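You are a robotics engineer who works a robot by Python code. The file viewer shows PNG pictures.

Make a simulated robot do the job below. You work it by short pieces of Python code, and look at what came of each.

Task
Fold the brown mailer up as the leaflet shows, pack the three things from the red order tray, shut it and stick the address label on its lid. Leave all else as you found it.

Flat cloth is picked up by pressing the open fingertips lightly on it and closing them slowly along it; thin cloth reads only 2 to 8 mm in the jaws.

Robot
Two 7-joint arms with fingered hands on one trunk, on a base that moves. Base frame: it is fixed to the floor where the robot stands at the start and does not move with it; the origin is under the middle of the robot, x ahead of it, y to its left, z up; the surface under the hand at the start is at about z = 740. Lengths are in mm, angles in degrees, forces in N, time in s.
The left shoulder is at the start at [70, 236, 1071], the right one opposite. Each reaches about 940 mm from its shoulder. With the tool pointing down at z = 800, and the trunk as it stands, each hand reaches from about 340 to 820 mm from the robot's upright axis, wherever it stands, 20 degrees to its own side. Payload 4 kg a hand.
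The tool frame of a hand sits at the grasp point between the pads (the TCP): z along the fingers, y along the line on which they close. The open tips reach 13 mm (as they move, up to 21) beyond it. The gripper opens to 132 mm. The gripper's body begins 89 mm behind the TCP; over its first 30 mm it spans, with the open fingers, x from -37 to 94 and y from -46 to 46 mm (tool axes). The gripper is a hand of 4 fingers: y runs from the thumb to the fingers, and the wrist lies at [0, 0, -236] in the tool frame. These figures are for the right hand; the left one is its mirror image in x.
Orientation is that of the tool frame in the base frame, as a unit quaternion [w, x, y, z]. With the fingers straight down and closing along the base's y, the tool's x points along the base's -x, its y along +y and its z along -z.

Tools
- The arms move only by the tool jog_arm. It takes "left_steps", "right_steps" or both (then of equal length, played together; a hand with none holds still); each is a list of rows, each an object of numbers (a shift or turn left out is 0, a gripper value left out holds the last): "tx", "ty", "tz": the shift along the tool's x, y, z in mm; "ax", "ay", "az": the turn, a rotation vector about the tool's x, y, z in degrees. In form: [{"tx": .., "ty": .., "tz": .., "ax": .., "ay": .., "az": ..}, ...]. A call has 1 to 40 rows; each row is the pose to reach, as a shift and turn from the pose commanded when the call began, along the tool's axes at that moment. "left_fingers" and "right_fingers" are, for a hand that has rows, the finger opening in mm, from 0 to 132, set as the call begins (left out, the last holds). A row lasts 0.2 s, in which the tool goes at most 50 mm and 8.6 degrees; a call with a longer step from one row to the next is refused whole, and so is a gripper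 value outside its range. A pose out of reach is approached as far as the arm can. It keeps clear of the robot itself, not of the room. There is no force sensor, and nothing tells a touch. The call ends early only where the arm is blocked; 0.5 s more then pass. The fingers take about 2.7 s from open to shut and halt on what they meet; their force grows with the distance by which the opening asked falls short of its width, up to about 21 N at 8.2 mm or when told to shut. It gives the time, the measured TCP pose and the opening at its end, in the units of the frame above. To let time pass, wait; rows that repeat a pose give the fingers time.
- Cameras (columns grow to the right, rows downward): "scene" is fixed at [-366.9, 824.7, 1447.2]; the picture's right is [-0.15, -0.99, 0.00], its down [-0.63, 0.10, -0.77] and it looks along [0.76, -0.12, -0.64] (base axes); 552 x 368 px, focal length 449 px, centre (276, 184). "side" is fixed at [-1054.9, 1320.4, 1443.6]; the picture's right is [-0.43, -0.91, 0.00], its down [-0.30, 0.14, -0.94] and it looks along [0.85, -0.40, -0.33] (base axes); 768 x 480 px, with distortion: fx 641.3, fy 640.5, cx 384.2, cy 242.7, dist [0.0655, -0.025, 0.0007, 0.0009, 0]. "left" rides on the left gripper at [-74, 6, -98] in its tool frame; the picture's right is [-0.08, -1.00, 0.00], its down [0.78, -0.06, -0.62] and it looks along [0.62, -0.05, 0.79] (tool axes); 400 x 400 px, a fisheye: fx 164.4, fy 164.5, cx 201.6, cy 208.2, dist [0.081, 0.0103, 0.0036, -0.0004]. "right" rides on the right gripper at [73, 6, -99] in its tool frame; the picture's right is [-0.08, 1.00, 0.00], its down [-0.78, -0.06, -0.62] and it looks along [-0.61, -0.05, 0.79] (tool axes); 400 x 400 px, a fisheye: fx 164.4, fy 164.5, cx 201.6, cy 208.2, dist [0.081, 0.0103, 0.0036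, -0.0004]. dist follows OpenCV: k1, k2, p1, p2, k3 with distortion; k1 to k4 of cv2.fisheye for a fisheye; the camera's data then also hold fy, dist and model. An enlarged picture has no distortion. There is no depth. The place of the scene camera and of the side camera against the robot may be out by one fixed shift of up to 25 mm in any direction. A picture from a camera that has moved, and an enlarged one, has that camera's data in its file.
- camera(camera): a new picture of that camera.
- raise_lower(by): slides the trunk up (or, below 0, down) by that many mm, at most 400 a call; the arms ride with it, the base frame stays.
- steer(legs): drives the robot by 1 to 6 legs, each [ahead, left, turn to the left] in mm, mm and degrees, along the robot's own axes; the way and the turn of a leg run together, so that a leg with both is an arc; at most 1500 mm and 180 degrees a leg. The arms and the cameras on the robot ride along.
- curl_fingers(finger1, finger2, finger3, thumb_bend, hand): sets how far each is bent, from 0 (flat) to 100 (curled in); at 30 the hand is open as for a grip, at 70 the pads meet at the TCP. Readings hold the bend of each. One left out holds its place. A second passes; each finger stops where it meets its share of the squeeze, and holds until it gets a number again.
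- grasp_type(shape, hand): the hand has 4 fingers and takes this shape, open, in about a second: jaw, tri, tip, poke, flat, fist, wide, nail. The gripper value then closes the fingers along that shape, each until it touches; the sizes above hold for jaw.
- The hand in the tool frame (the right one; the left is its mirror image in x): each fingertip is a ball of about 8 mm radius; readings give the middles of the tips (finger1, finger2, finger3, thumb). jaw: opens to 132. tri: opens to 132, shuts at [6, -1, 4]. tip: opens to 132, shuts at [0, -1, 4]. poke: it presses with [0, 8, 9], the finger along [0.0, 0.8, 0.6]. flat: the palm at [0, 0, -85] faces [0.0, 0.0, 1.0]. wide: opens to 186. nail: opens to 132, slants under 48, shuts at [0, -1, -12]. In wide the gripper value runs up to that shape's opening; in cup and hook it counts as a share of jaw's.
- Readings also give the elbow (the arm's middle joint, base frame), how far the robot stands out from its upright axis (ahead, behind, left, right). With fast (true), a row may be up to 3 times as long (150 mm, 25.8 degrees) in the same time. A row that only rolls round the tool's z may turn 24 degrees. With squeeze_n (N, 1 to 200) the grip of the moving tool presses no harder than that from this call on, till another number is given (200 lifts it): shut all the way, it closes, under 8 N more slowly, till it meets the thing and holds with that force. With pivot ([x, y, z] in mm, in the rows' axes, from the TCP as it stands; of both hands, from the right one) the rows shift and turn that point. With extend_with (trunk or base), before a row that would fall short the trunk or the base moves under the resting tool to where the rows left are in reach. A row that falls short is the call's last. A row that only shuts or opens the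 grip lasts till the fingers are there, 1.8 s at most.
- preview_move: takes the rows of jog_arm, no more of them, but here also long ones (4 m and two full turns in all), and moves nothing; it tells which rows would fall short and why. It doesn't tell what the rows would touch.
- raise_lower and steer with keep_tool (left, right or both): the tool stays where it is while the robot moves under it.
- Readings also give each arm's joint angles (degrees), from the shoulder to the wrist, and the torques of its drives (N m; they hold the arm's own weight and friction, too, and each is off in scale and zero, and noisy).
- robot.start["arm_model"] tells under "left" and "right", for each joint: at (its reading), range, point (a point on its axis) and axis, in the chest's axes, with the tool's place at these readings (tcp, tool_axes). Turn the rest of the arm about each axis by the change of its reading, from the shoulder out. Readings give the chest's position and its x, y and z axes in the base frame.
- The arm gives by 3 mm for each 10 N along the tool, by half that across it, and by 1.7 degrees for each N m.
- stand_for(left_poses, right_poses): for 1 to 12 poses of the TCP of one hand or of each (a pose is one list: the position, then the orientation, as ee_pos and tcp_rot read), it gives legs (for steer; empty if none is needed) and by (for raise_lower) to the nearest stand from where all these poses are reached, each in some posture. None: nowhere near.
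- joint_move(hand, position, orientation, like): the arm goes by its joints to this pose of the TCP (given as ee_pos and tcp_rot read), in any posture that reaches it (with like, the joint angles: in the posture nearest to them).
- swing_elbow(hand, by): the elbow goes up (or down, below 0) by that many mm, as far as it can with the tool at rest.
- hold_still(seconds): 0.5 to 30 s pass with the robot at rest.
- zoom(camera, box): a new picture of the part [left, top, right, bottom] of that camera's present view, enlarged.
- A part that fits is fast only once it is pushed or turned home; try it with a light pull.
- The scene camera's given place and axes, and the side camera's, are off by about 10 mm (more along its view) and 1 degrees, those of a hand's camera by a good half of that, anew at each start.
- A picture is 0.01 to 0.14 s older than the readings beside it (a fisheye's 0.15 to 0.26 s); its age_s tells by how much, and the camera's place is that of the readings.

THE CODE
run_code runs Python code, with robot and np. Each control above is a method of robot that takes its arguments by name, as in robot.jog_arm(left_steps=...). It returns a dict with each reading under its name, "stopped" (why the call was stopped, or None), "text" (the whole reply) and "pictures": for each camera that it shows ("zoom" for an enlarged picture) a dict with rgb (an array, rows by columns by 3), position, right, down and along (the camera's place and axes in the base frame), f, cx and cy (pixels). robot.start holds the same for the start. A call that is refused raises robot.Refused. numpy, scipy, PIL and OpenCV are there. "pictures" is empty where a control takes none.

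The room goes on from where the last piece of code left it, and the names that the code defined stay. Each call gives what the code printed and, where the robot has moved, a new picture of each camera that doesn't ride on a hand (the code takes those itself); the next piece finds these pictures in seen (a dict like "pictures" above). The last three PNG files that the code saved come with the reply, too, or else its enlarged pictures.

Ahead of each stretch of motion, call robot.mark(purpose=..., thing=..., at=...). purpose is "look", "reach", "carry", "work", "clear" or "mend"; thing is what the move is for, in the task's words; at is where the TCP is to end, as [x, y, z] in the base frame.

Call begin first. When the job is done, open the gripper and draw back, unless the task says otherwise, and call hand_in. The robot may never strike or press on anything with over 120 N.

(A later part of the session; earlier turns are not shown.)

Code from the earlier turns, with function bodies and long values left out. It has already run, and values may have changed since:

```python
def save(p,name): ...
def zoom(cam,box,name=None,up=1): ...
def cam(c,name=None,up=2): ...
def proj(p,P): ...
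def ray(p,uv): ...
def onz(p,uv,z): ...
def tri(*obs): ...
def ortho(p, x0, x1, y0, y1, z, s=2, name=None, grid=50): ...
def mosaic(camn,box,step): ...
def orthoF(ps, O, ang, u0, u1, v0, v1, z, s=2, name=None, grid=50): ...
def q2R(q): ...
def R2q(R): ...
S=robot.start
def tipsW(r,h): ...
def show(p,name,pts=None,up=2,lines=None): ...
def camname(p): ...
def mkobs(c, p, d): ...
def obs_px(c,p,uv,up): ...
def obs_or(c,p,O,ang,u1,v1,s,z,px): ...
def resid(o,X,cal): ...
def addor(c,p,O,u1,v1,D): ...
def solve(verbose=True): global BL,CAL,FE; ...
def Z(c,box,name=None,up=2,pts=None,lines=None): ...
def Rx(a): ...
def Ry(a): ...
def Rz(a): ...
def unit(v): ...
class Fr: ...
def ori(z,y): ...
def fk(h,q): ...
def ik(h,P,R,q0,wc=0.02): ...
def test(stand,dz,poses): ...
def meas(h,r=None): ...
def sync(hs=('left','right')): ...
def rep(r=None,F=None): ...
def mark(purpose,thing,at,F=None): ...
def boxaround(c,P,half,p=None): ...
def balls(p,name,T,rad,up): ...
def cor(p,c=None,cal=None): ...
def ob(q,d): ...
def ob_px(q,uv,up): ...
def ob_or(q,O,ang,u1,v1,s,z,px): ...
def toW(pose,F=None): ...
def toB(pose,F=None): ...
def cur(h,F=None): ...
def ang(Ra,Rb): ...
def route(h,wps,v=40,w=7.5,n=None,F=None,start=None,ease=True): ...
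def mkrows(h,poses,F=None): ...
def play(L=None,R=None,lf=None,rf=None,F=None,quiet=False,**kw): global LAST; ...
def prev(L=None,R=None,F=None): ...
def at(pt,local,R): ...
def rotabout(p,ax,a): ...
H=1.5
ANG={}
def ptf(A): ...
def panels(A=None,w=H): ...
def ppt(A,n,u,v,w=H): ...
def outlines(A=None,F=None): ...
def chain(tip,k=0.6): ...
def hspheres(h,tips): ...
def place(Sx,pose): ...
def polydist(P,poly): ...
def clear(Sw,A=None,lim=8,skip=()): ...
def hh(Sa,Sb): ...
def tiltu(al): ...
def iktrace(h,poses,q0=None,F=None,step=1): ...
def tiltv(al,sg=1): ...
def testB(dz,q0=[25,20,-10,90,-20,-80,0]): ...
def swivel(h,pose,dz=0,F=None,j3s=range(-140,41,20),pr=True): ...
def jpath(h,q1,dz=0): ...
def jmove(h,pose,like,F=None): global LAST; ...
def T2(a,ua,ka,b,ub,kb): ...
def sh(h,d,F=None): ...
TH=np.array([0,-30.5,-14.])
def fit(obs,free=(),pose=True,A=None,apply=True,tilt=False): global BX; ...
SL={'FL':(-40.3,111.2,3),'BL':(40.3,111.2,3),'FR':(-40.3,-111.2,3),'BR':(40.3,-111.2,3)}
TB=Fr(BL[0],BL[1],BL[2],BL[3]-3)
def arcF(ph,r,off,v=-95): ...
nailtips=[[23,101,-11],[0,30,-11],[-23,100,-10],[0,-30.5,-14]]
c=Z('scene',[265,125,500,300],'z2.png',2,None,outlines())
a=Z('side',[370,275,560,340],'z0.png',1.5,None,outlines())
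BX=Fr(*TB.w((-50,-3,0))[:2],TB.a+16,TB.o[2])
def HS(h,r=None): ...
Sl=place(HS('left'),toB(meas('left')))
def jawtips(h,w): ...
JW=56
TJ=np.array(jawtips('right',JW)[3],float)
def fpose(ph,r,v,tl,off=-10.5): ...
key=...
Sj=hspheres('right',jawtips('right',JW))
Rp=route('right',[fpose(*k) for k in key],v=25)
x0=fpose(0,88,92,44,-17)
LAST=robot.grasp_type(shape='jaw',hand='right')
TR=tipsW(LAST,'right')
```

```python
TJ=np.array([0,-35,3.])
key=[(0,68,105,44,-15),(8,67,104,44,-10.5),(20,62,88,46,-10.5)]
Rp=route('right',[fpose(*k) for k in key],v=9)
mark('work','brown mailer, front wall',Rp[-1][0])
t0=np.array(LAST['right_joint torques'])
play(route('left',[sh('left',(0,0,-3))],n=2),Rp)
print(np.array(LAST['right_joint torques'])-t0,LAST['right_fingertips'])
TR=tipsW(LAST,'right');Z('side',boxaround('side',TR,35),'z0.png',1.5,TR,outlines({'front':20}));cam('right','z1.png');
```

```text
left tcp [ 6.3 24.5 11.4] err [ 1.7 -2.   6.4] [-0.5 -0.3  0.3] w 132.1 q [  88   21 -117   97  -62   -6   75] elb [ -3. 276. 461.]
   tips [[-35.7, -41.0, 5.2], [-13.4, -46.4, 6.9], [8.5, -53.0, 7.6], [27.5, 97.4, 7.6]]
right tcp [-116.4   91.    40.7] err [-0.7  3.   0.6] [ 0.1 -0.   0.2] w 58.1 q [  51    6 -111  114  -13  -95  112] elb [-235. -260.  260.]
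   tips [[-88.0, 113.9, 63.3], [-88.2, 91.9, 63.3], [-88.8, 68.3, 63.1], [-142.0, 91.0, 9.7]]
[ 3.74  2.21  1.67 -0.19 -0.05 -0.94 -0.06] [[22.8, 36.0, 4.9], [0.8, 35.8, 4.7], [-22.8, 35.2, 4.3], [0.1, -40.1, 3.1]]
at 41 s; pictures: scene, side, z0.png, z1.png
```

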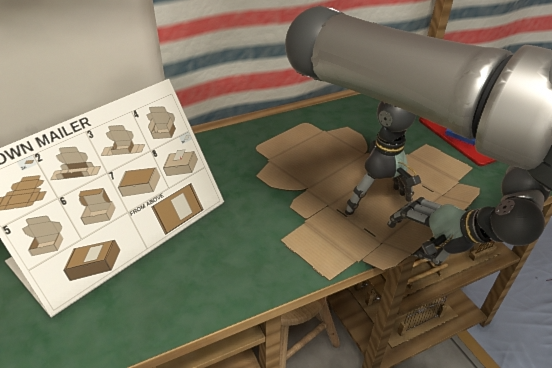

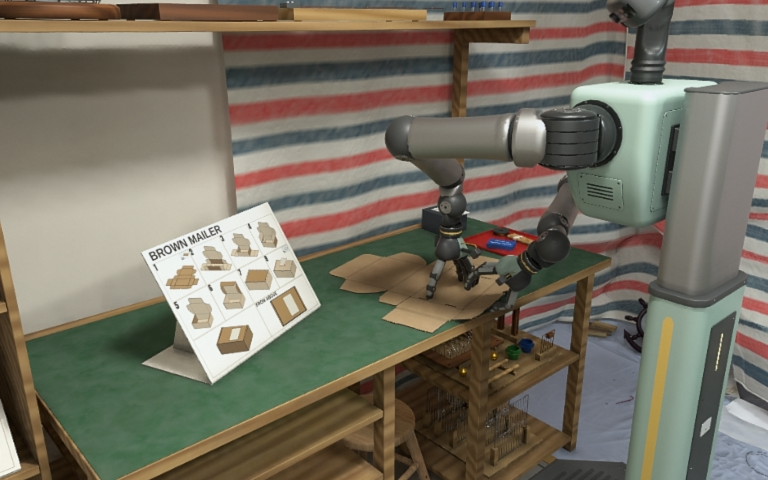

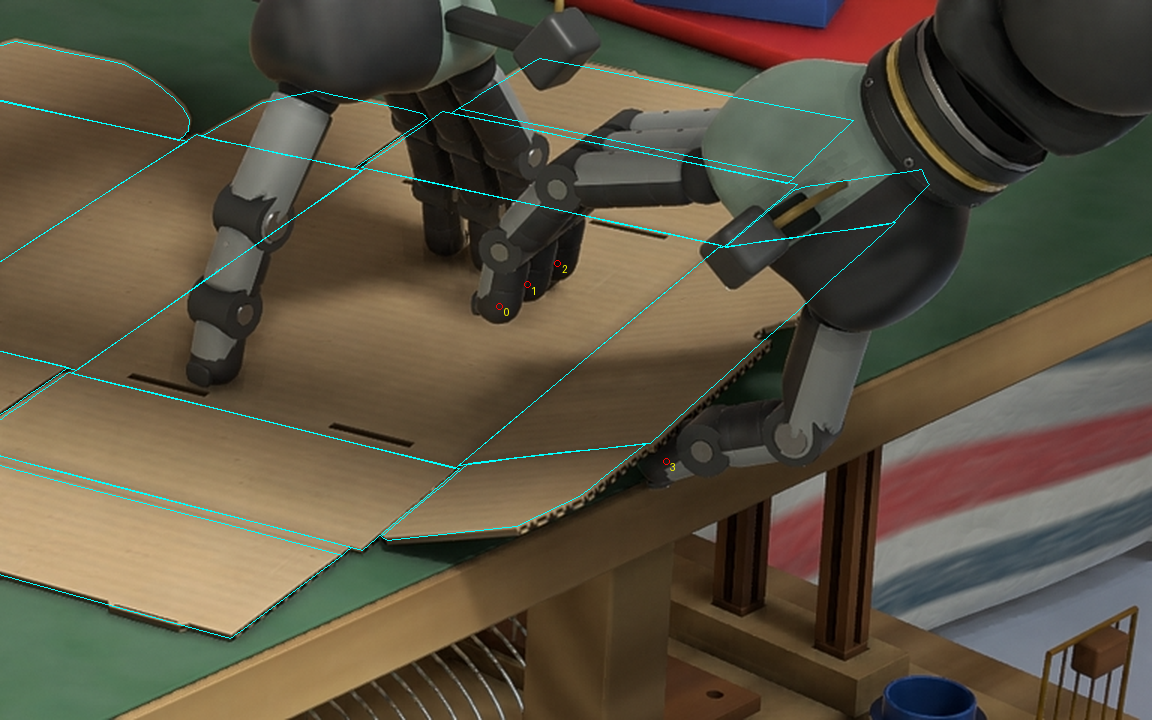

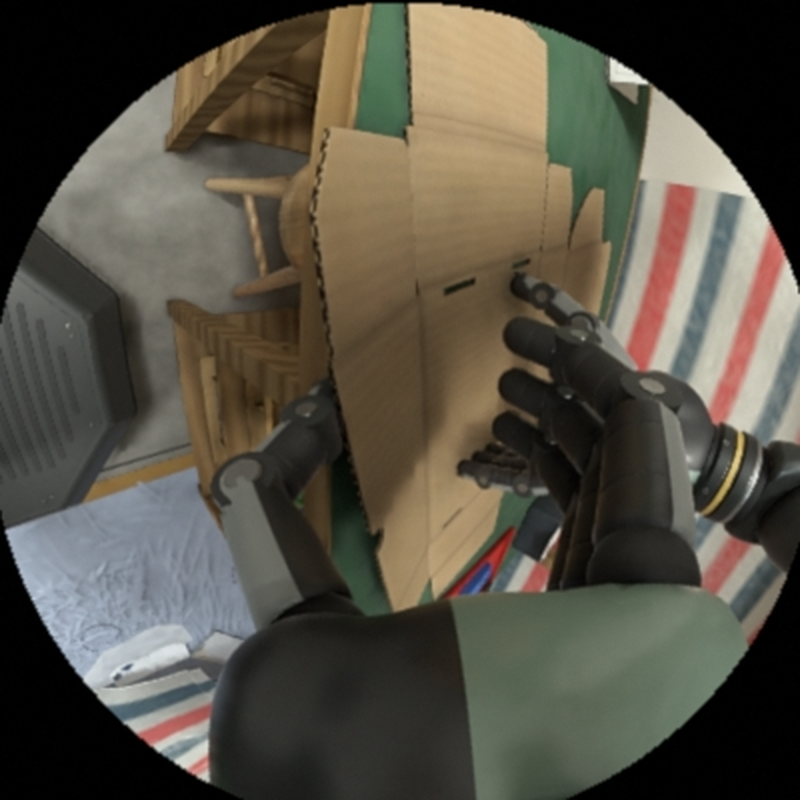

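```python
Sl=place(HS('left'),toB(meas('left')));Sj=HS('right');TJ=np.array([0,-38.5,3.])
for tl in (30,38,46,54):
    print(tl,[(v,hh(Sl,place(Sj,fpose(ph,59,v,tl)))[2],round(float((lambda s:(s[:,2]-s[:,3]).min())(place(Sj,fpose(ph,59,v,tl)))),0)) for ph,v in ((25,70),(27,50),(27,25),(27,0),(28,-25),(35,-55))])
```

```text
30 [(70, -11.7, 7.0), (50, -12.1, 9.0), (25, -13.3, 9.0), (0, -6.8, 9.0), (-25, 14.2, 10.0), (-55, 17.9, 17.0)]
38 [(70, -8.1, 7.0), (50, -8.0, 9.0), (25, -9.1, 9.0), (0, -3.6, 9.0), (-25, 16.4, 10.0), (-55, 25.0, 17.0)]
46 [(70, -0.0, 7.0), (50, -0.8, 9.0), (25, -1.6, 9.0), (0, 2.7, 9.0), (-25, 20.1, 10.0), (-55, 33.0, 17.0)]
54 [(70, 6.4, 5.0), (50, 5.5, 7.0), (25, 4.7, 7.0), (0, 8.3, 7.0), (-25, 23.9, 8.0), (-55, 42.3, 15.0)]
at 41 s; pictures: none, as the robot has not moved
```

```python
key=[(25,59,68,55),(27,58,25,55),(28,58,-20,53),(45,59,-75,40),(70,60,-96,28),(90,60,-100,24),(108,60,-100,22),(122,60,-100,22)]
Rp=route('right',[fpose(*k) for k in key],v=18,w=6)
Rp+=[Rp[-1]]+route('right',[fpose(105,60,-100,22),fpose(84,60,-100,24)],v=12,start=Rp[-1])
print(len(Rp),min(hh(Sl,place(Sj,x))[2] for x in Rp))
mark('work','brown mailer, front wall',Rp[-1][0])
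play(None,Rp)
print(LAST['right_joint torques'],LAST['right_fingertips'])
a=Z('side',[375,255,545,335],'z0.png',1.5,None,outlines({'front':90}));c=Z('scene',[320,150,500,290],'z2.png',2,None,outlines({'front':90}));cam('right','z1.png');
```

```text
23 4.5
left tcp [ 6.8 24.3 13.3] err [ 2.2 -2.2  8.3] [-0.5 -0.2  0.5] w 131.7 q [  88   21 -117   96  -62   -6   75] elb [ -4. 277. 458.]
   tips [[-34.9, -41.1, 9.0], [-13.8, -46.7, 7.7], [9.2, -53.2, 9.5], [27.6, 97.3, 9.5]]
right tcp [ -59.6 -100.3   78.9] err [-0.9 -0.3  0.5] [-0.   0.  -0.4] w 54.9 q [  0   5 -29 124 -13 -98  26] elb [-465. -198.  140.]
   tips [[-24.6, -77.7, 89.1], [-25.0, -99.7, 89.2], [-25.9, -123.3, 89.3], [-91.8, -100.4, 59.5]]
[8.88, -3.19, -0.03, 7.08, 0.41, 0.68, -0.04] [[22.8, 36.0, 4.9], [0.8, 35.8, 4.7], [-22.8, 35.2, 4.3], [-0.4, -37.3, 4.7]]
at 46 s; pictures: scene, side, z0.png, z2.png, z1.png
```

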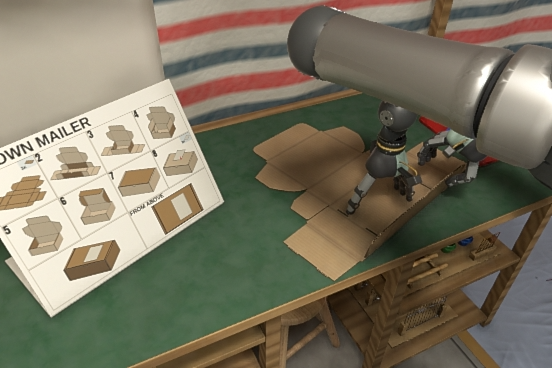

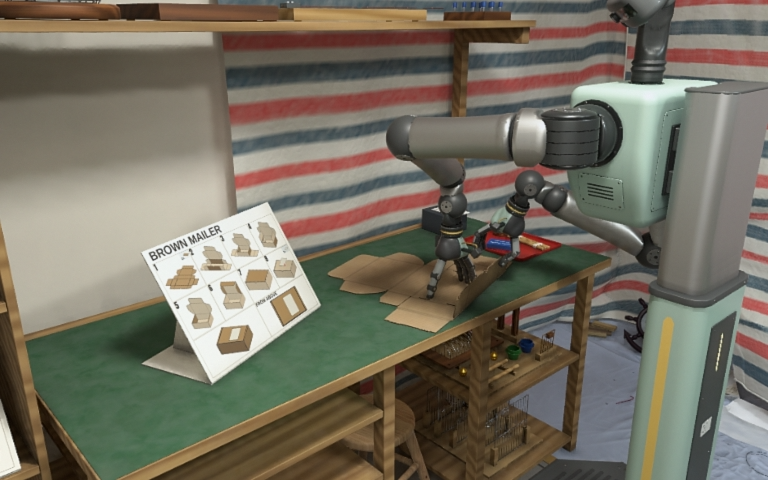

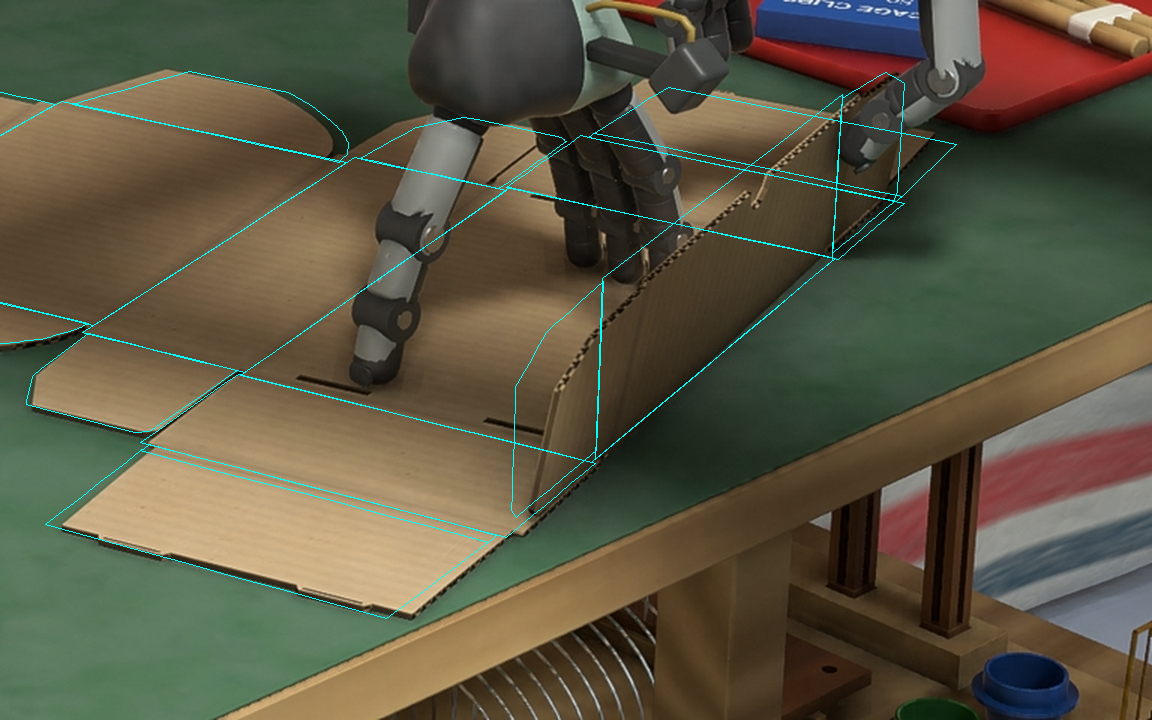

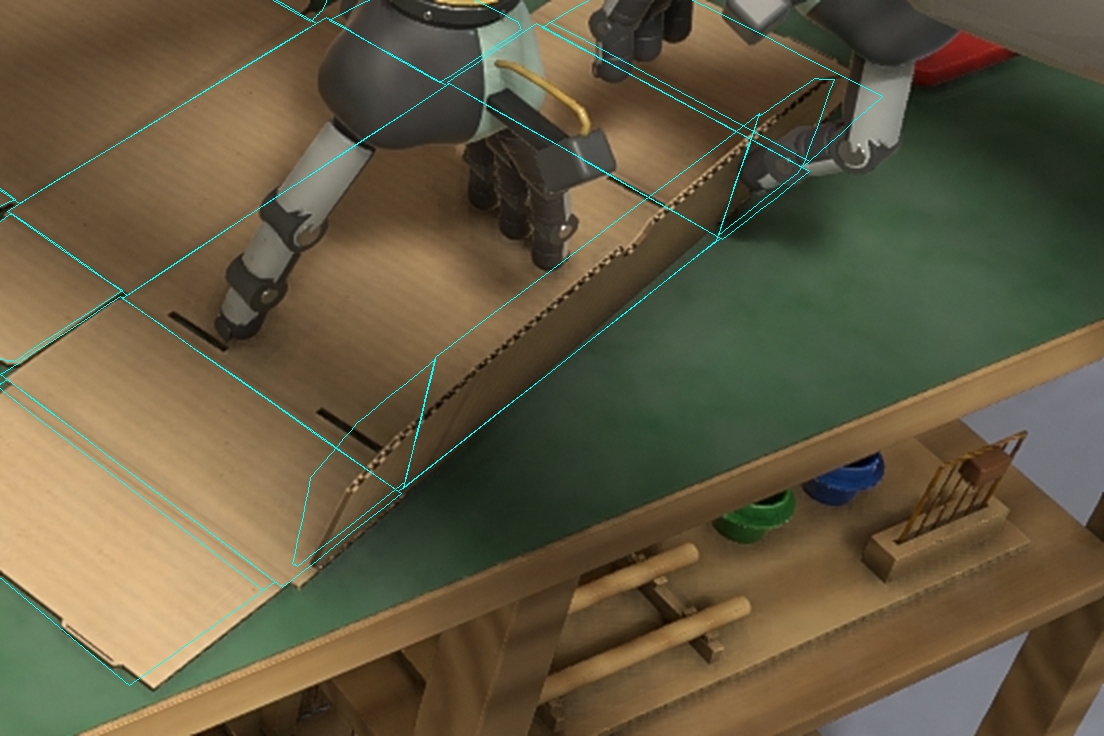

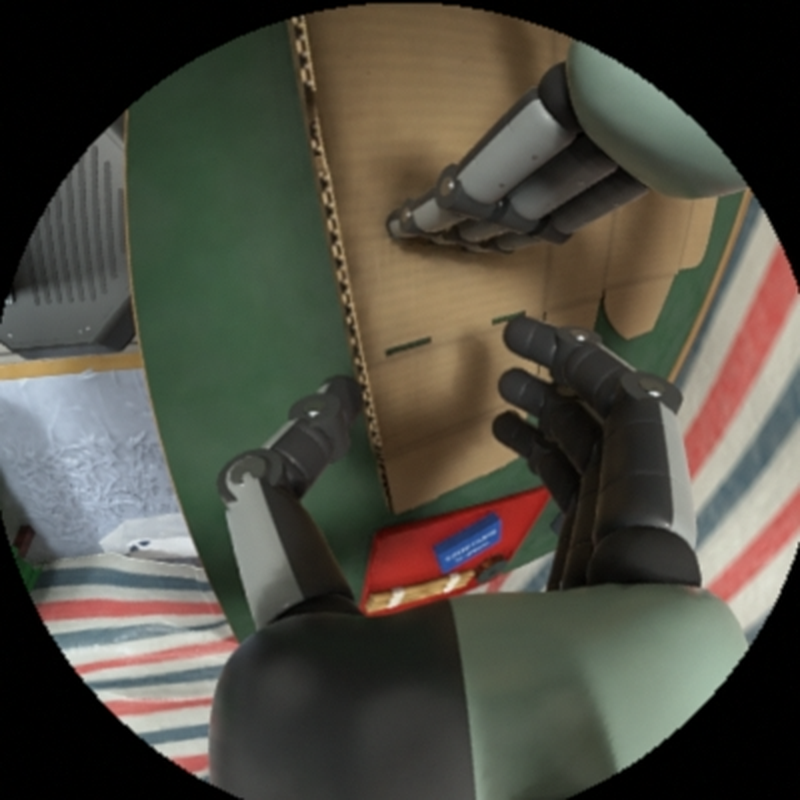

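```python
fit([(c,(198,331),2,'base',SL['BL']),(c,(155,687),2,'innerL',(-70.3,271.4,3)),(a,(334,385),1.5,'base',SL['BL']),(a,(62,525),1.5,'innerL',(70.3,271.4,3)),(a,(413,613),1.5,'innerL',(-70.3,271.4,3)),(a,(935,132),1.5,'innerR',(-70.3,-271.4,3)),(a,(167,69),1.5,'dustR',(270,-172,3)),(a,(558,390),1.5,'earFL',(-132.8,186.3,1.5)),(c,(348,492),2,'earFL',(-132.8,186.3,1.5)),(a,(748,194),1.5,'front',(-150,10.7,1.5))],['front']);
Rp=route('right',[fpose(66,60,-100,28),fpose(52,60,-100,32)],v=8)
mark('work','brown mailer, front wall',Rp[-1][0])
play(None,Rp);print(LAST['right_joint torques'],LAST['right_fingertips'])
a=Z('side',[375,255,545,335],'z0.png',1.5,None,outlines({'front':60}));cam('right','z1.png');
```

```text
res [0.5 0.3 0.1 0.3 0.4 0.2 0.4 0.8 0.3 0.5]
box in table frame [-47.8  -4.8   0. ] 18.19  {'front': 80.4}
left tcp [ 5.1 27.2 13.2] err [ 2.  -2.2  8.2] [-0.4 -0.2  0.4] w 131.8 q [  88   21 -117   96  -62   -6   75] elb [  3. 280. 458.]
   tips [[-39.0, -36.6, 8.8], [-18.0, -43.4, 8.4], [4.7, -50.4, 9.2], [28.7, 99.3, 9.6]]
right tcp [ -89.6 -100.    63.4] err [ 0.6 -0.  -1.8] [-0.1 -0.2 -0.2] w 55.7 q [ -4  20 -35 130 -12 -84  36] elb [-522. -255.  152.]
   tips [[-56.4, -77.4, 78.4], [-56.7, -99.4, 78.5], [-57.6, -122.9, 78.6], [-119.5, -100.5, 41.7]]
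[5.75, -0.73, 1.85, 8.41, 0.7, 0.64, 0.01] [[22.8, 36.0, 4.9], [0.8, 35.8, 4.7], [-22.8, 35.2, 4.3], [-0.6, -36.9, 2.5]]
at 48 s; pictures: scene, side, z0.png, z1.png
```

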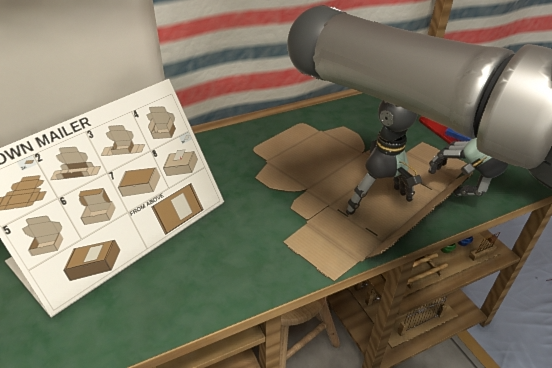

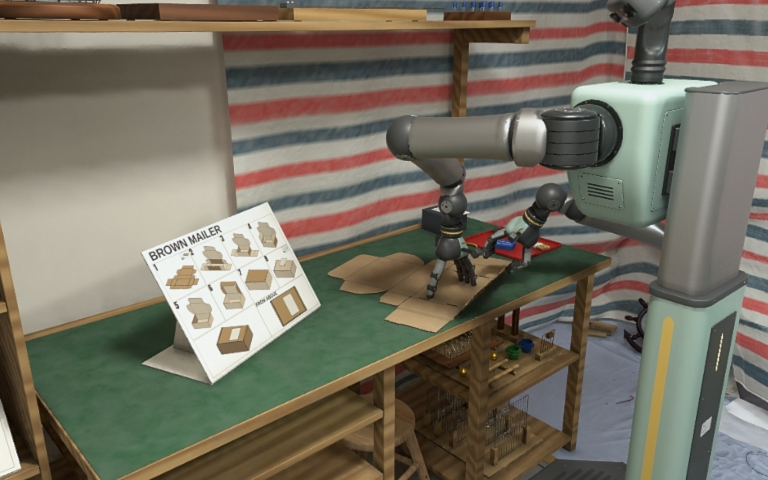

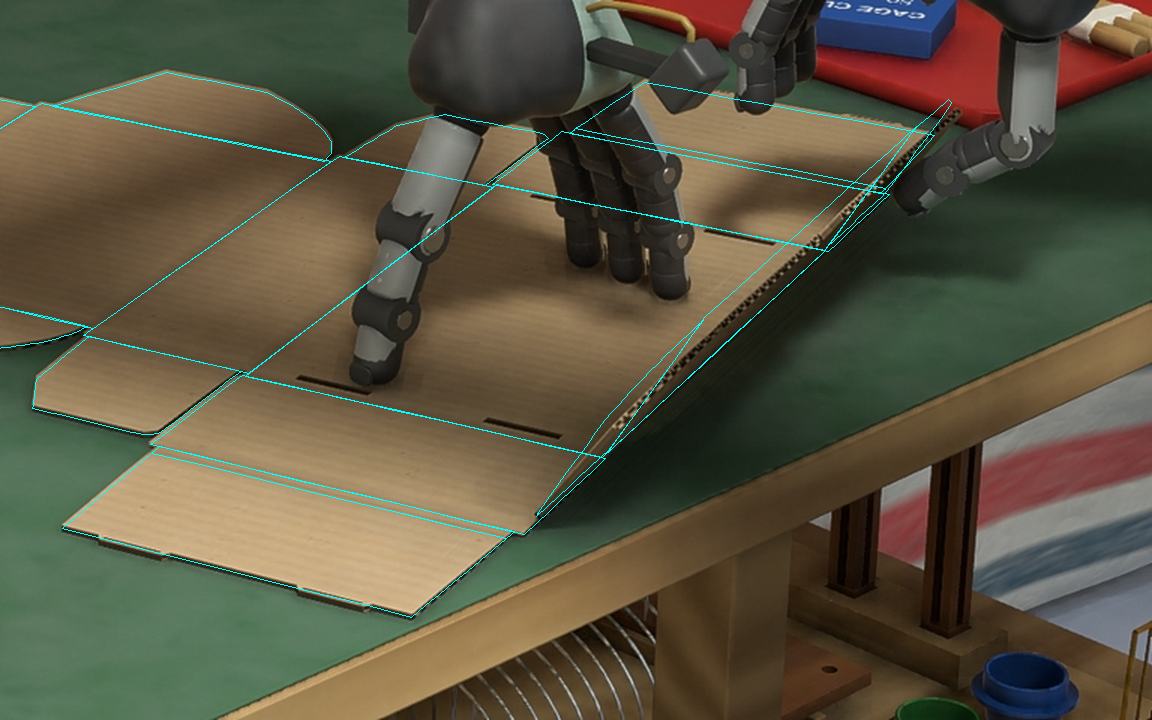

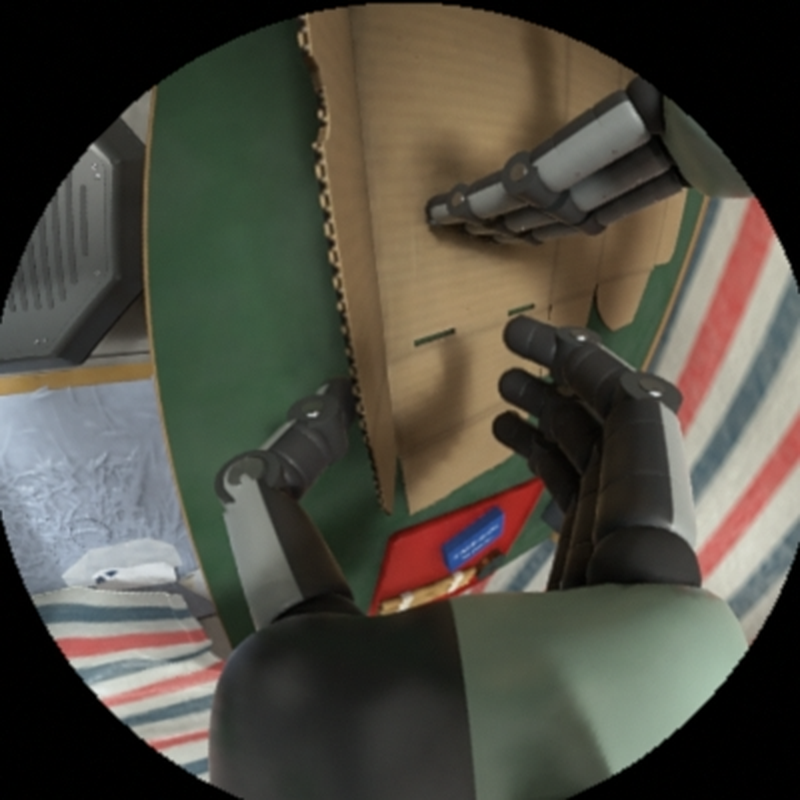

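```python
fit([(a,(617,427),1.5,'earFL',(-132.8,186.3,1.5)),(a,(958,110),1.5,'earFR',(-132.8,-186.3,1.5))],['front'],pose=False);
Z('side',[500,255,540,285],'z0.png',1.5);Z('right',[140,170,220,240],'z1.png',2);Z('scene',[430,160,490,205],'z2.png',2);
```

```text
res [1.2 0.7]
box in table frame [-47.8  -4.8   0. ] 18.19  {'front': 55.7}
at 48 s; pictures: z0.png, z1.png, z2.png
```

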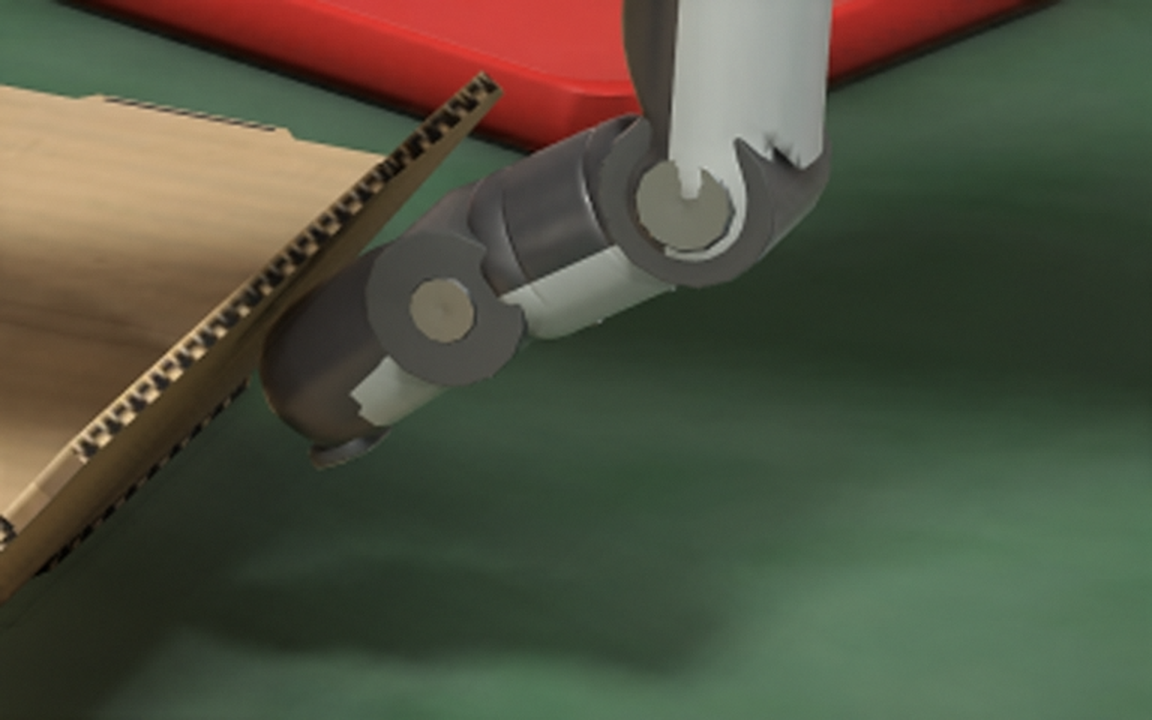

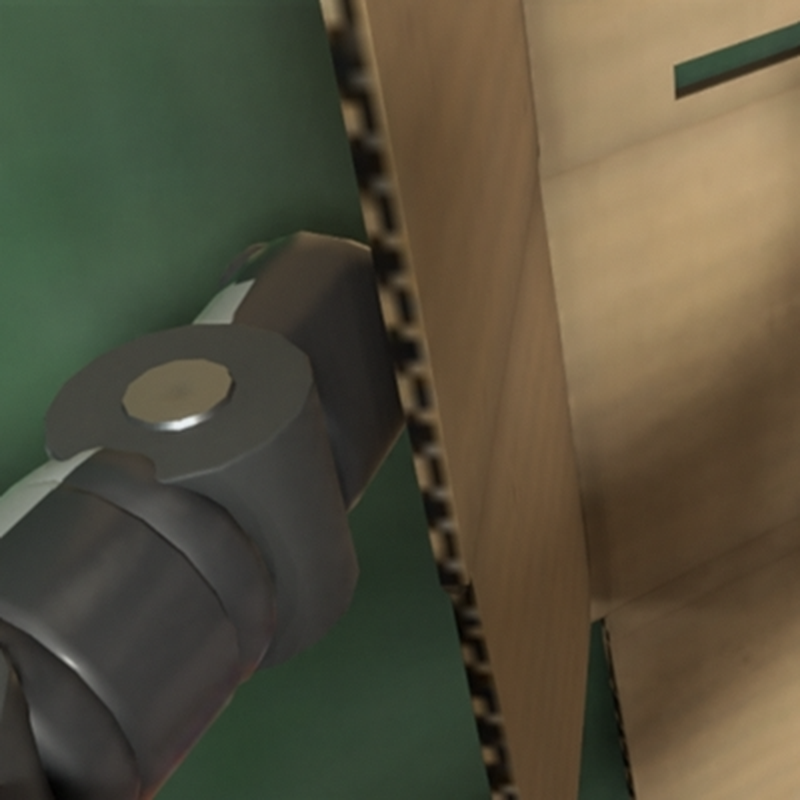

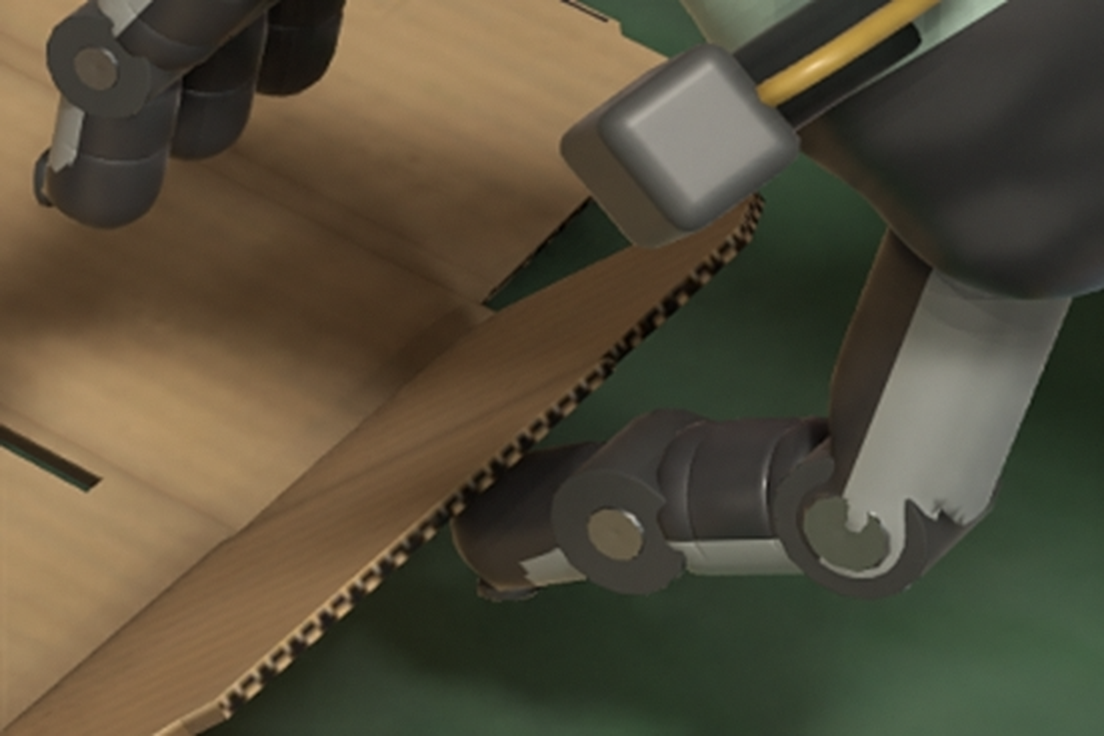

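```python
Rp=route('right',[fpose(34,60,-100,36)],n=3)
mark('work','brown mailer, front wall',Rp[-1][0])
play(None,Rp)
a=Z('side',[375,255,545,335],'z0.png',1.5,None,outlines({'front':55.7}));
```

```text
left tcp [ 4.9 26.8 13.4] err [ 1.8 -2.5  8.4] [-0.3 -0.1  0.3] w 131.8 q [  88   21 -117   96  -62   -6   75] elb [  2. 278. 463.]
   tips [[-38.7, -36.6, 8.0], [-18.4, -43.6, 8.6], [4.3, -50.7, 9.4], [28.6, 98.9, 9.8]]
right tcp [-103.4 -101.1   50.4] err [-1.2 -1.1 -1. ] [0.2 0.1 0. ] w 56.0 q [  7  36 -54 130  -5 -77  51] elb [-499. -349.  196.]
   tips [[-71.4, -78.3, 67.7], [-71.7, -100.3, 67.6], [-72.4, -123.9, 67.5], [-131.9, -101.6, 26.8]]
at 49 s; pictures: scene, side, z0.png
```

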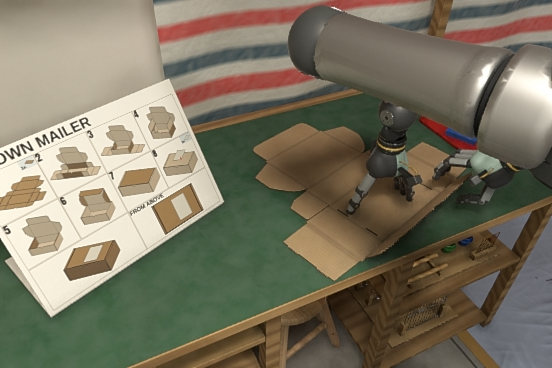

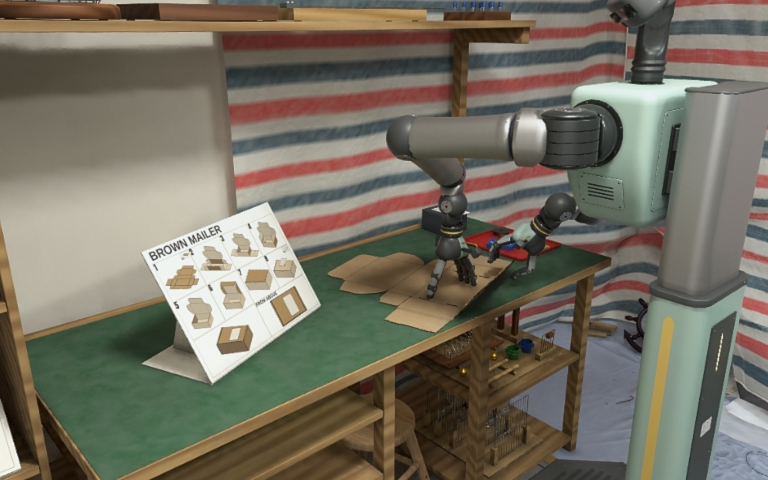

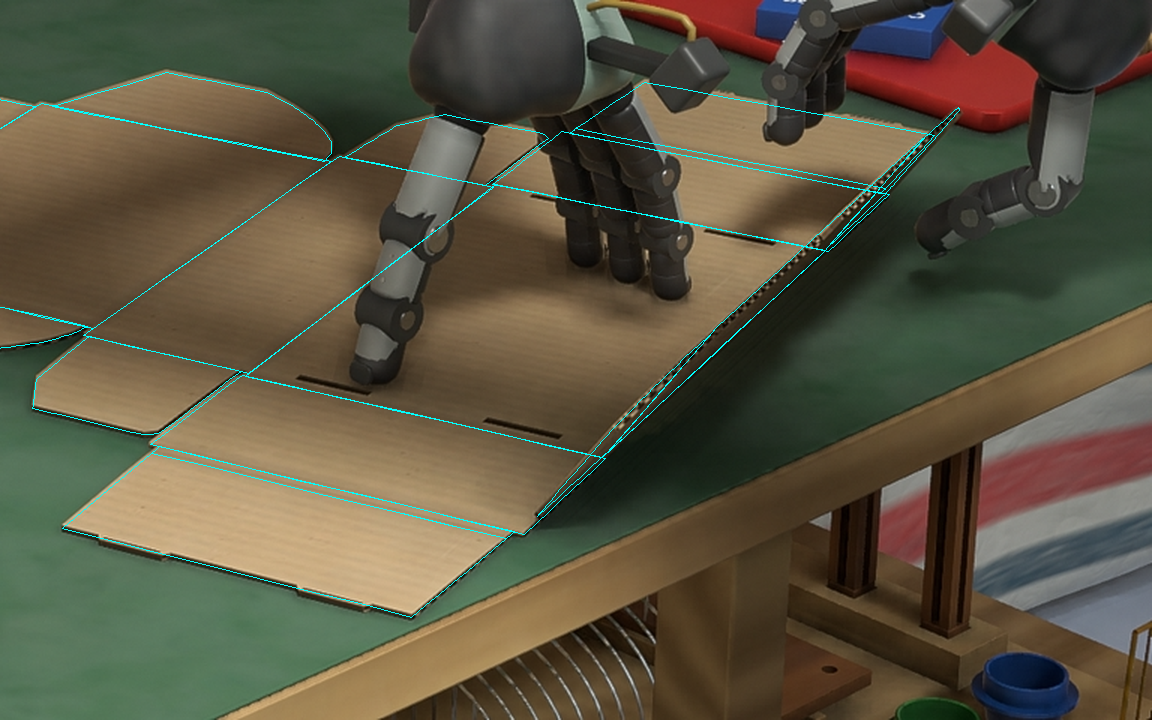

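```python
ANG['front']=55
sc=cor(S['pictures']['scene'],'scene');sd=cor(S['pictures']['side'],'side')
LF=[]
for u1,u2 in (((170,79),(269,202)),((223,203),(320,306)),((52,316),(211,383))):
    X,e=tri((sc,u1),(sd,u2));LF.append(TB.b(X));print(TB.b(X).round(),np.round(e,1))
LF=np.array(LF+[LF[0]+LF[2]-LF[1]]);print(LF)
def leaf(Sw,F=None):
    P=TB.b((F or BX).w(Sw[:,:3]));return round(float((polydist(P,LF)-Sw[:,3]).min()))
def hook(ph,r,v,tl,dro=0,off=-10.5,sg=1,A=None,tip=(0,-44,4)):
    # left hand (sg=1) pointing inward along the back crease, thumb under the lid; tl = lean out of the panel's plane
    a=np.radians(ph+dro);n=np.array([-np.sin(a),0,np.cos(a)]);e=np.array([0,-sg,0.])
    t=np.radians(tl);z=e*np.cos(t)-n*np.sin(t);y=n*np.cos(t)+e*np.sin(t)
    return at(ppt({'back':ph},'back',76+r,sg*v,H+off),tip,ori(z,y))
Sj=hspheres('left',jawtips('left',70))
for k in ((4,150,190,40,-4),(5,150,158,40,-5),(20,150,150,30,-10),(40,145,125,12,-15),(65,140,100,5,-20),(95,140,100,5,-25),(125,135,100,5,-25),(155,130,100,5,-25)):
    x=hook(*k);Sw=place(Sj,x);print(k,x[0].round(),clear(Sw,{'back':k[0],'front':55}),leaf(Sw))
    o=swivel('left',x,-80,j3s=(-130,-100,-70,-40),pr=False);print('    ',[(int(m),np.round(q).astype(int).tolist()) for m,q in o])
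```

```text
[234. 400. 265.] [0.4 0.4]
[100. 349.   4.] [0.3 0.3]
[-51. 732.   4.] [1. 1.]
[[234.44 399.59 265.08]
 [ 99.71 348.86   4.37]
 [-50.96 732.44   3.68]
 [ 83.77 783.18 264.38]]
(4, 150, 190, 40, -4) [226. 165.  38.] {'table': ('thtip', -7.9)} 34
     [(17, [91, 53, -130, 68, -7, 48, 64]), (47, [77, 55, -100, 64, -37, 45, 43]), (22, [64, 51, -70, 57, -62, 35, 24]), (2, [55, 43, -40, 46, -81, 16, 8])]
(5, 150, 158, 40, -5) [226. 133.  40.] {'dustL': ('th', -2.2), 'table': ('thtip', -5.3)} 56
     [(17, [92, 50, -130, 70, -6, 46, 67]), (47, [78, 53, -100, 66, -35, 42, 46]), (24, [64, 49, -70, 59, -59, 32, 28]), (5, [54, 42, -40, 50, -79, 15, 13])]
(20, 150, 150, 30, -10) [214. 131.  82.] {'dustL': ('th', -1.3)} 74
     [(17, [93, 59, -130, 79, 5, 42, 63]), (47, [76, 62, -100, 78, -18, 41, 48]), (44, [59, 60, -70, 76, -40, 36, 34]), (22, [45, 53, -40, 70, -62, 27, 19])]
(40, 145, 125, 12, -15) [175. 120. 126.] {'dustL': ('thtip', 0.5)} 108
     [(17, [86, 63, -130, 83, 32, 44, 59]), (47, [68, 67, -100, 85, 10, 47, 45]), (58, [49, 66, -70, 85, -11, 47, 33]), (47, [32, 60, -40, 83, -36, 43, 17])]
(65, 140, 100, 5, -20) [113. 100. 155.] {'lid': ('thtip', 0.5), 'dustL': ('th', -9.8)} 163
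     [(17, [85, 68, -130, 96, 35, 41, 35]), (46, [64, 72, -100, 97, 18, 43, 26]), (46, [42, 72, -70, 98, 3, 44, 18]), (46, [22, 66, -40, 98, -16, 44, 8])]
(95, 140, 100, 5, -25) [ 33. 100. 157.] {'lid': ('thtip', 0.5), 'dustL': ('th', -9.6)} 235
     [(17, [83, 77, -130, 112, 30, 36, -2]), (31, [58, 80, -100, 113, 20, 37, -6]), (30, [32, 79, -70, 113, 13, 38, -9]), (30, [8, 76, -40, 113, 2, 38, -13])]
(125, 135, 100, 5, -25) [-36. 100. 110.] {'lid': ('thtip', 0.5), 'innerL': ('cam', 7.9), 'dustL': ('th', -9.3)} 274
     [(17, [69, 76, -130, 115, 38, 36, -42]), (28, [44, 79, -100, 116, 28, 37, -45]), (27, [18, 78, -70, 116, 20, 38, -48]), (27, [-6, 74, -40, 117, 8, 39, -52])]
(155, 130, 100, 5, -25) [-71. 100.  38.] {'base': ('tip1', 6.1), 'front': ('tip1', 6.1), 'lid': ('thtip', 0.5), 'earFL': ('f1', -3.1), 'sideL': ('body', -6.8), 'spineL': ('body', -9.0), 'innerL': ('body', -11.3), 'dustL': ('th', -7.9), 'table': ('cam', -52.5)} 276
     [(17, [54, 65, -130, 104, 53, 39, -72]), (38, [33, 70, -100, 106, 36, 43, -79]), (37, [10, 69, -70, 107, 21, 45, -86]), (36, [-10, 64, -40, 107, 1, 46, -95])]
at 49 s; pictures: none, as the robot has not moved
```

```python
TH70=np.array([0,-44,4.])
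PIN=(ppt({'front':55},'front',-76-52,-30),tiltu(35))
Lpre=at((226,205,13),TH70,ori((0,-np.cos(np.radians(48)),-np.sin(np.radians(48))),(0,-1,0)))
P0,R0=cur('left')
Lp=route('left',[(P0+[0,0,30],R0),((110,110,95),ori((0,-.3,-1),(0,-1,0))),(Lpre[0]+[-10,0,35],Lpre[1]),Lpre],v=35)
Rp=[cur('right')]*3+route('right',[PIN],n=len(Lp)-3)
def liftpose(a,tl): return (rotabout((369,0,0),(0,1,0),a)@np.r_[PIN[0],1])[:3],tiltu(tl)
Rl=route('right',[liftpose(6,35),liftpose(12,34),liftpose(18,33)],start=PIN,v=30)
prev(Lp+[Lp[-1]]*len(Rl),Rp+Rl)
iktrace('left',Lp,step=4);iktrace('right',Rp+Rl,step=5)
Sj=hspheres('left',jawtips('left',70));Sr=HS('right')
print([(hh(place(Sj,a_),place(Sr,b_))[2],leaf(place(Sj,a_))) for a_,b_ in zip(Lp,Rp)]);print(clear(place(Sj,Lpre)),clear(place(hspheres('right',jawtips('right',3)),PIN)))
```

```text
every row is in reach
left fingertips at the last pose, as now bent (base frame): [[461.0, 655.0, 832.0], [480.0, 669.0, 833.0], [499.0, 682.0, 833.0], [416.0, 761.0, 734.0]]
right fingertips at the last pose, as now bent (base frame): [[336.0, 418.0, 946.0], [349.0, 399.0, 946.0], [362.0, 380.0, 946.0], [298.0, 363.0, 908.0]]
0 e0.0 m21 [  88   24 -116   98  -63   -5   74] [ -0. 279. 464.]
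4 e0.0 m23 [  90   45 -107  101  -61    1   69] [-24. 400. 483.]
8 e0.0 m32 [ 75  55 -91  74 -52  24  41] [-59. 460. 434.]
11 e0.0 m36 [ 69  48 -91  54 -48  37  31] [-48. 425. 399.]
0 e0.0 m15 [ 11  34 -53 129 -24 -79  69] [-478. -357.  184.]
5 e0.0 m16 [ 15  32 -58 128 -28 -82  76] [-454. -355.  185.]
10 e0.0 m19 [ 22  28 -69 125 -23 -86  79] [-413. -340.  185.]
15 e0.0 m12 [  20   20  -64  132    6 -100   44] [-403. -298.  168.]
18 e0.0 m5 [  25   13  -61  132   15 -110   32] [-358. -270.  175.]
[(49.5, 300), (50.1, 303), (70.1, 290), (101.9, 264), (138.8, 233), (173.9, 203), (204.8, 170), (240.4, 131), (272.1, 94), (291.2, 67), (294.8, 52), (295.4, 43)]
{'table': ('thtip', 3.6)} {'front': ('tip1', 0.0)}
at 49 s; pictures: scene, side
```

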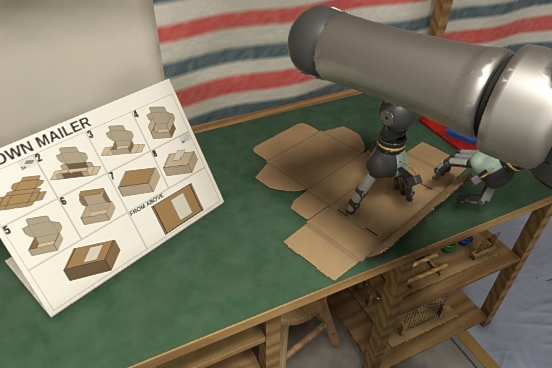

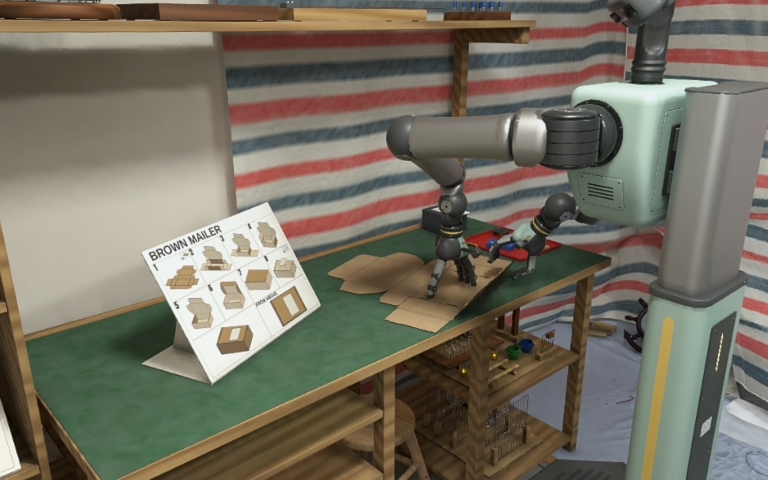

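```python
mark('reach','brown mailer, front wall and lid flap',PIN[0])
play(Lp,Rp,lf=70,quiet=True)
play(None,[PIN],rf=0)
print(LAST['right_fingertips'],LAST['left_fingertips'])
a=Z('side',[320,215,545,335],'z0.png',1.5,None,outlines());cam('right','z1.png');
```

```text
left tcp [226.7 177.1  44.8] err [ 0.7  2.1 -0.6] [-0.   0.1  0.1] w 69.9 q [  78   50 -110   62  -31   39   46] elb [-37. 450. 426.]
   tips [[203.4, 142.4, 69.0], [226.3, 142.1, 69.9], [249.9, 142.2, 69.3], [227.1, 207.8, 11.8]]
right tcp [-106.2  -29.4   43.6] err [-0.4  0.6 -0.4] [-0.2 -0.2 -0.1] w 0.0 q [ 28  32 -81 126   2 -84  65] elb [-398. -355.  213.]
   tips [[-98.7, -6.0, 43.1], [-98.3, -29.9, 42.9], [-97.3, -51.9, 42.7], [-112.7, -29.3, 35.6]]
[[23.4, 5.9, 4.7], [-0.5, 6.1, 5.2], [-22.5, 6.7, 6.0], [0.1, -9.9, 2.9]] [[-23.4, 41.9, 5.3], [-0.5, 42.7, 4.8], [23.1, 42.3, 5.2], [0.5, -44.9, 4.0]]
at 56 s; pictures: scene, side, z0.png, z1.png
```

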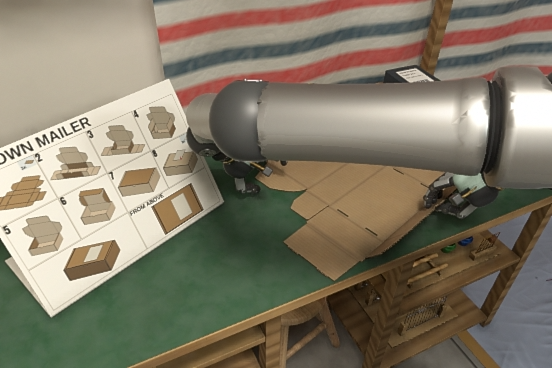

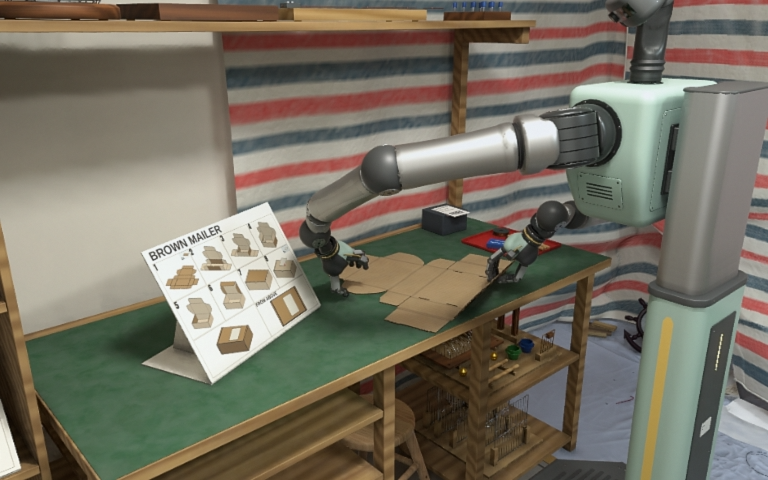

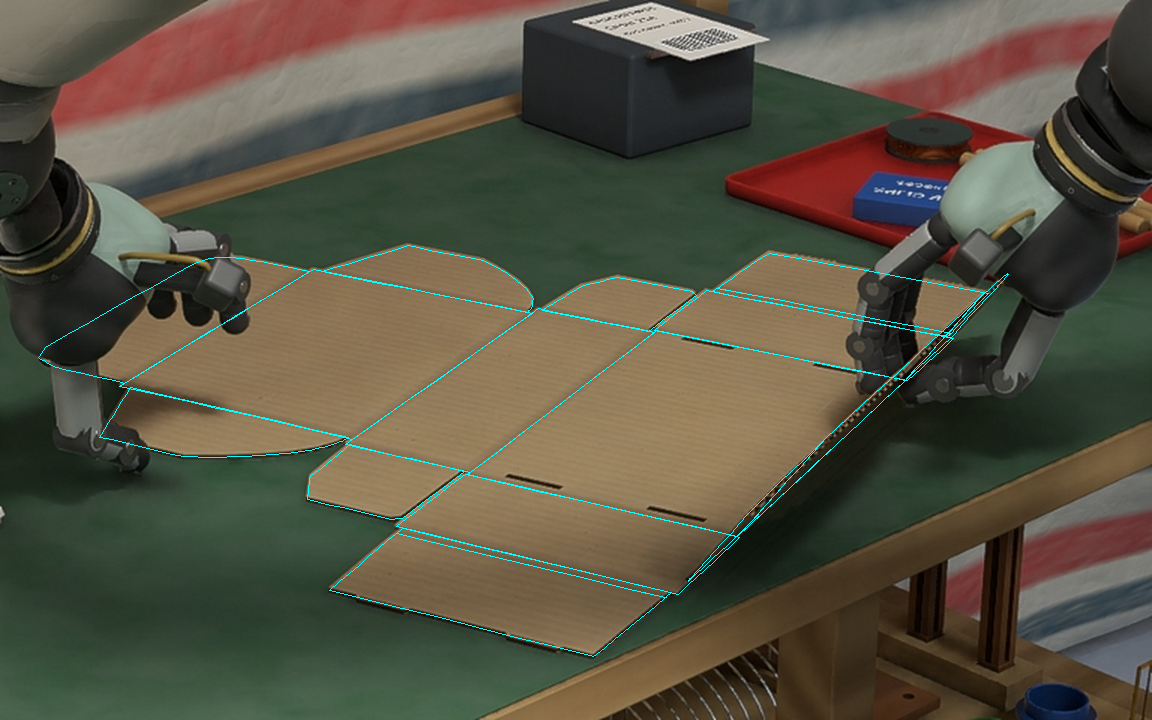

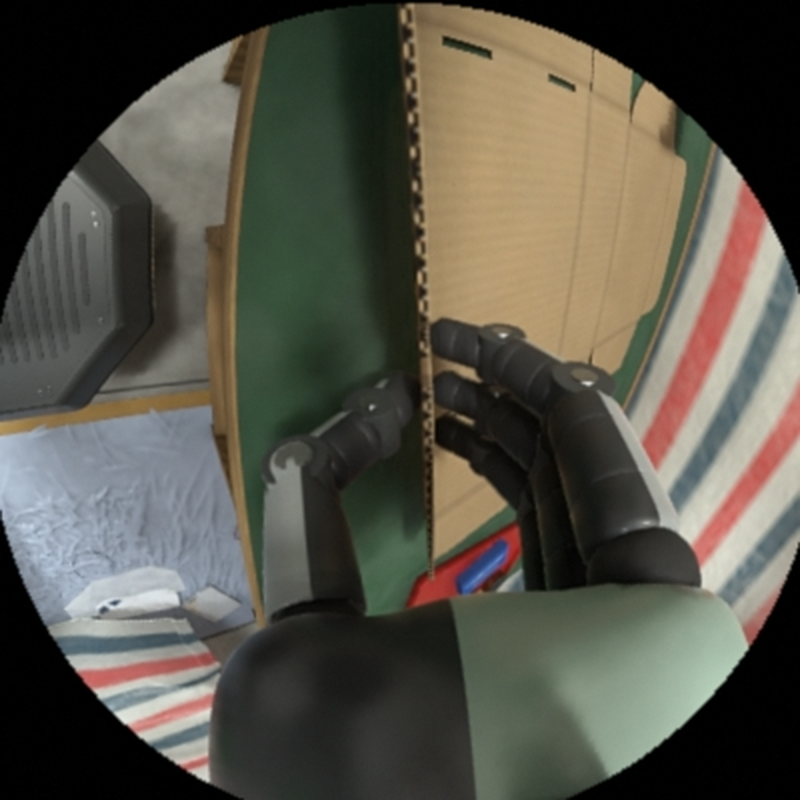

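```python
Rl=route('right',[liftpose(6,35),liftpose(11,34),liftpose(16,33)],v=25)
mark('work','brown mailer, raise the front',Rl[-1][0])
play(None,Rl)
a=Z('side',[320,215,545,335],'z0.png',1.5,None,outlines());b=cor(cam('left'),'left');show(b,'z1.png',None,2,outlines());
```

```text
left tcp [226.7 176.9  44.8] err [ 0.7  2.  -0.6] [-0.   0.1  0.1] w 69.9 q [  78   50 -110   62  -31   39   46] elb [-37. 450. 426.]
   tips [[203.4, 142.2, 69.0], [226.3, 142.0, 69.9], [249.9, 142.1, 69.3], [227.1, 207.6, 11.8]]
right tcp [-73.3 -29.4 170.9] err [ 1.9  0.6 -2.3] [-0.2  0.3  0.2] w 0.0 q [  17   14  -54  134    6 -106   34] elb [-401. -253.  168.]
   tips [[-65.9, -6.0, 170.1], [-65.4, -29.9, 169.9], [-65.8, -52.2, 170.9], [-78.6, -29.3, 163.3]]
at 58 s; pictures: scene, side, z0.png, z1.png
```

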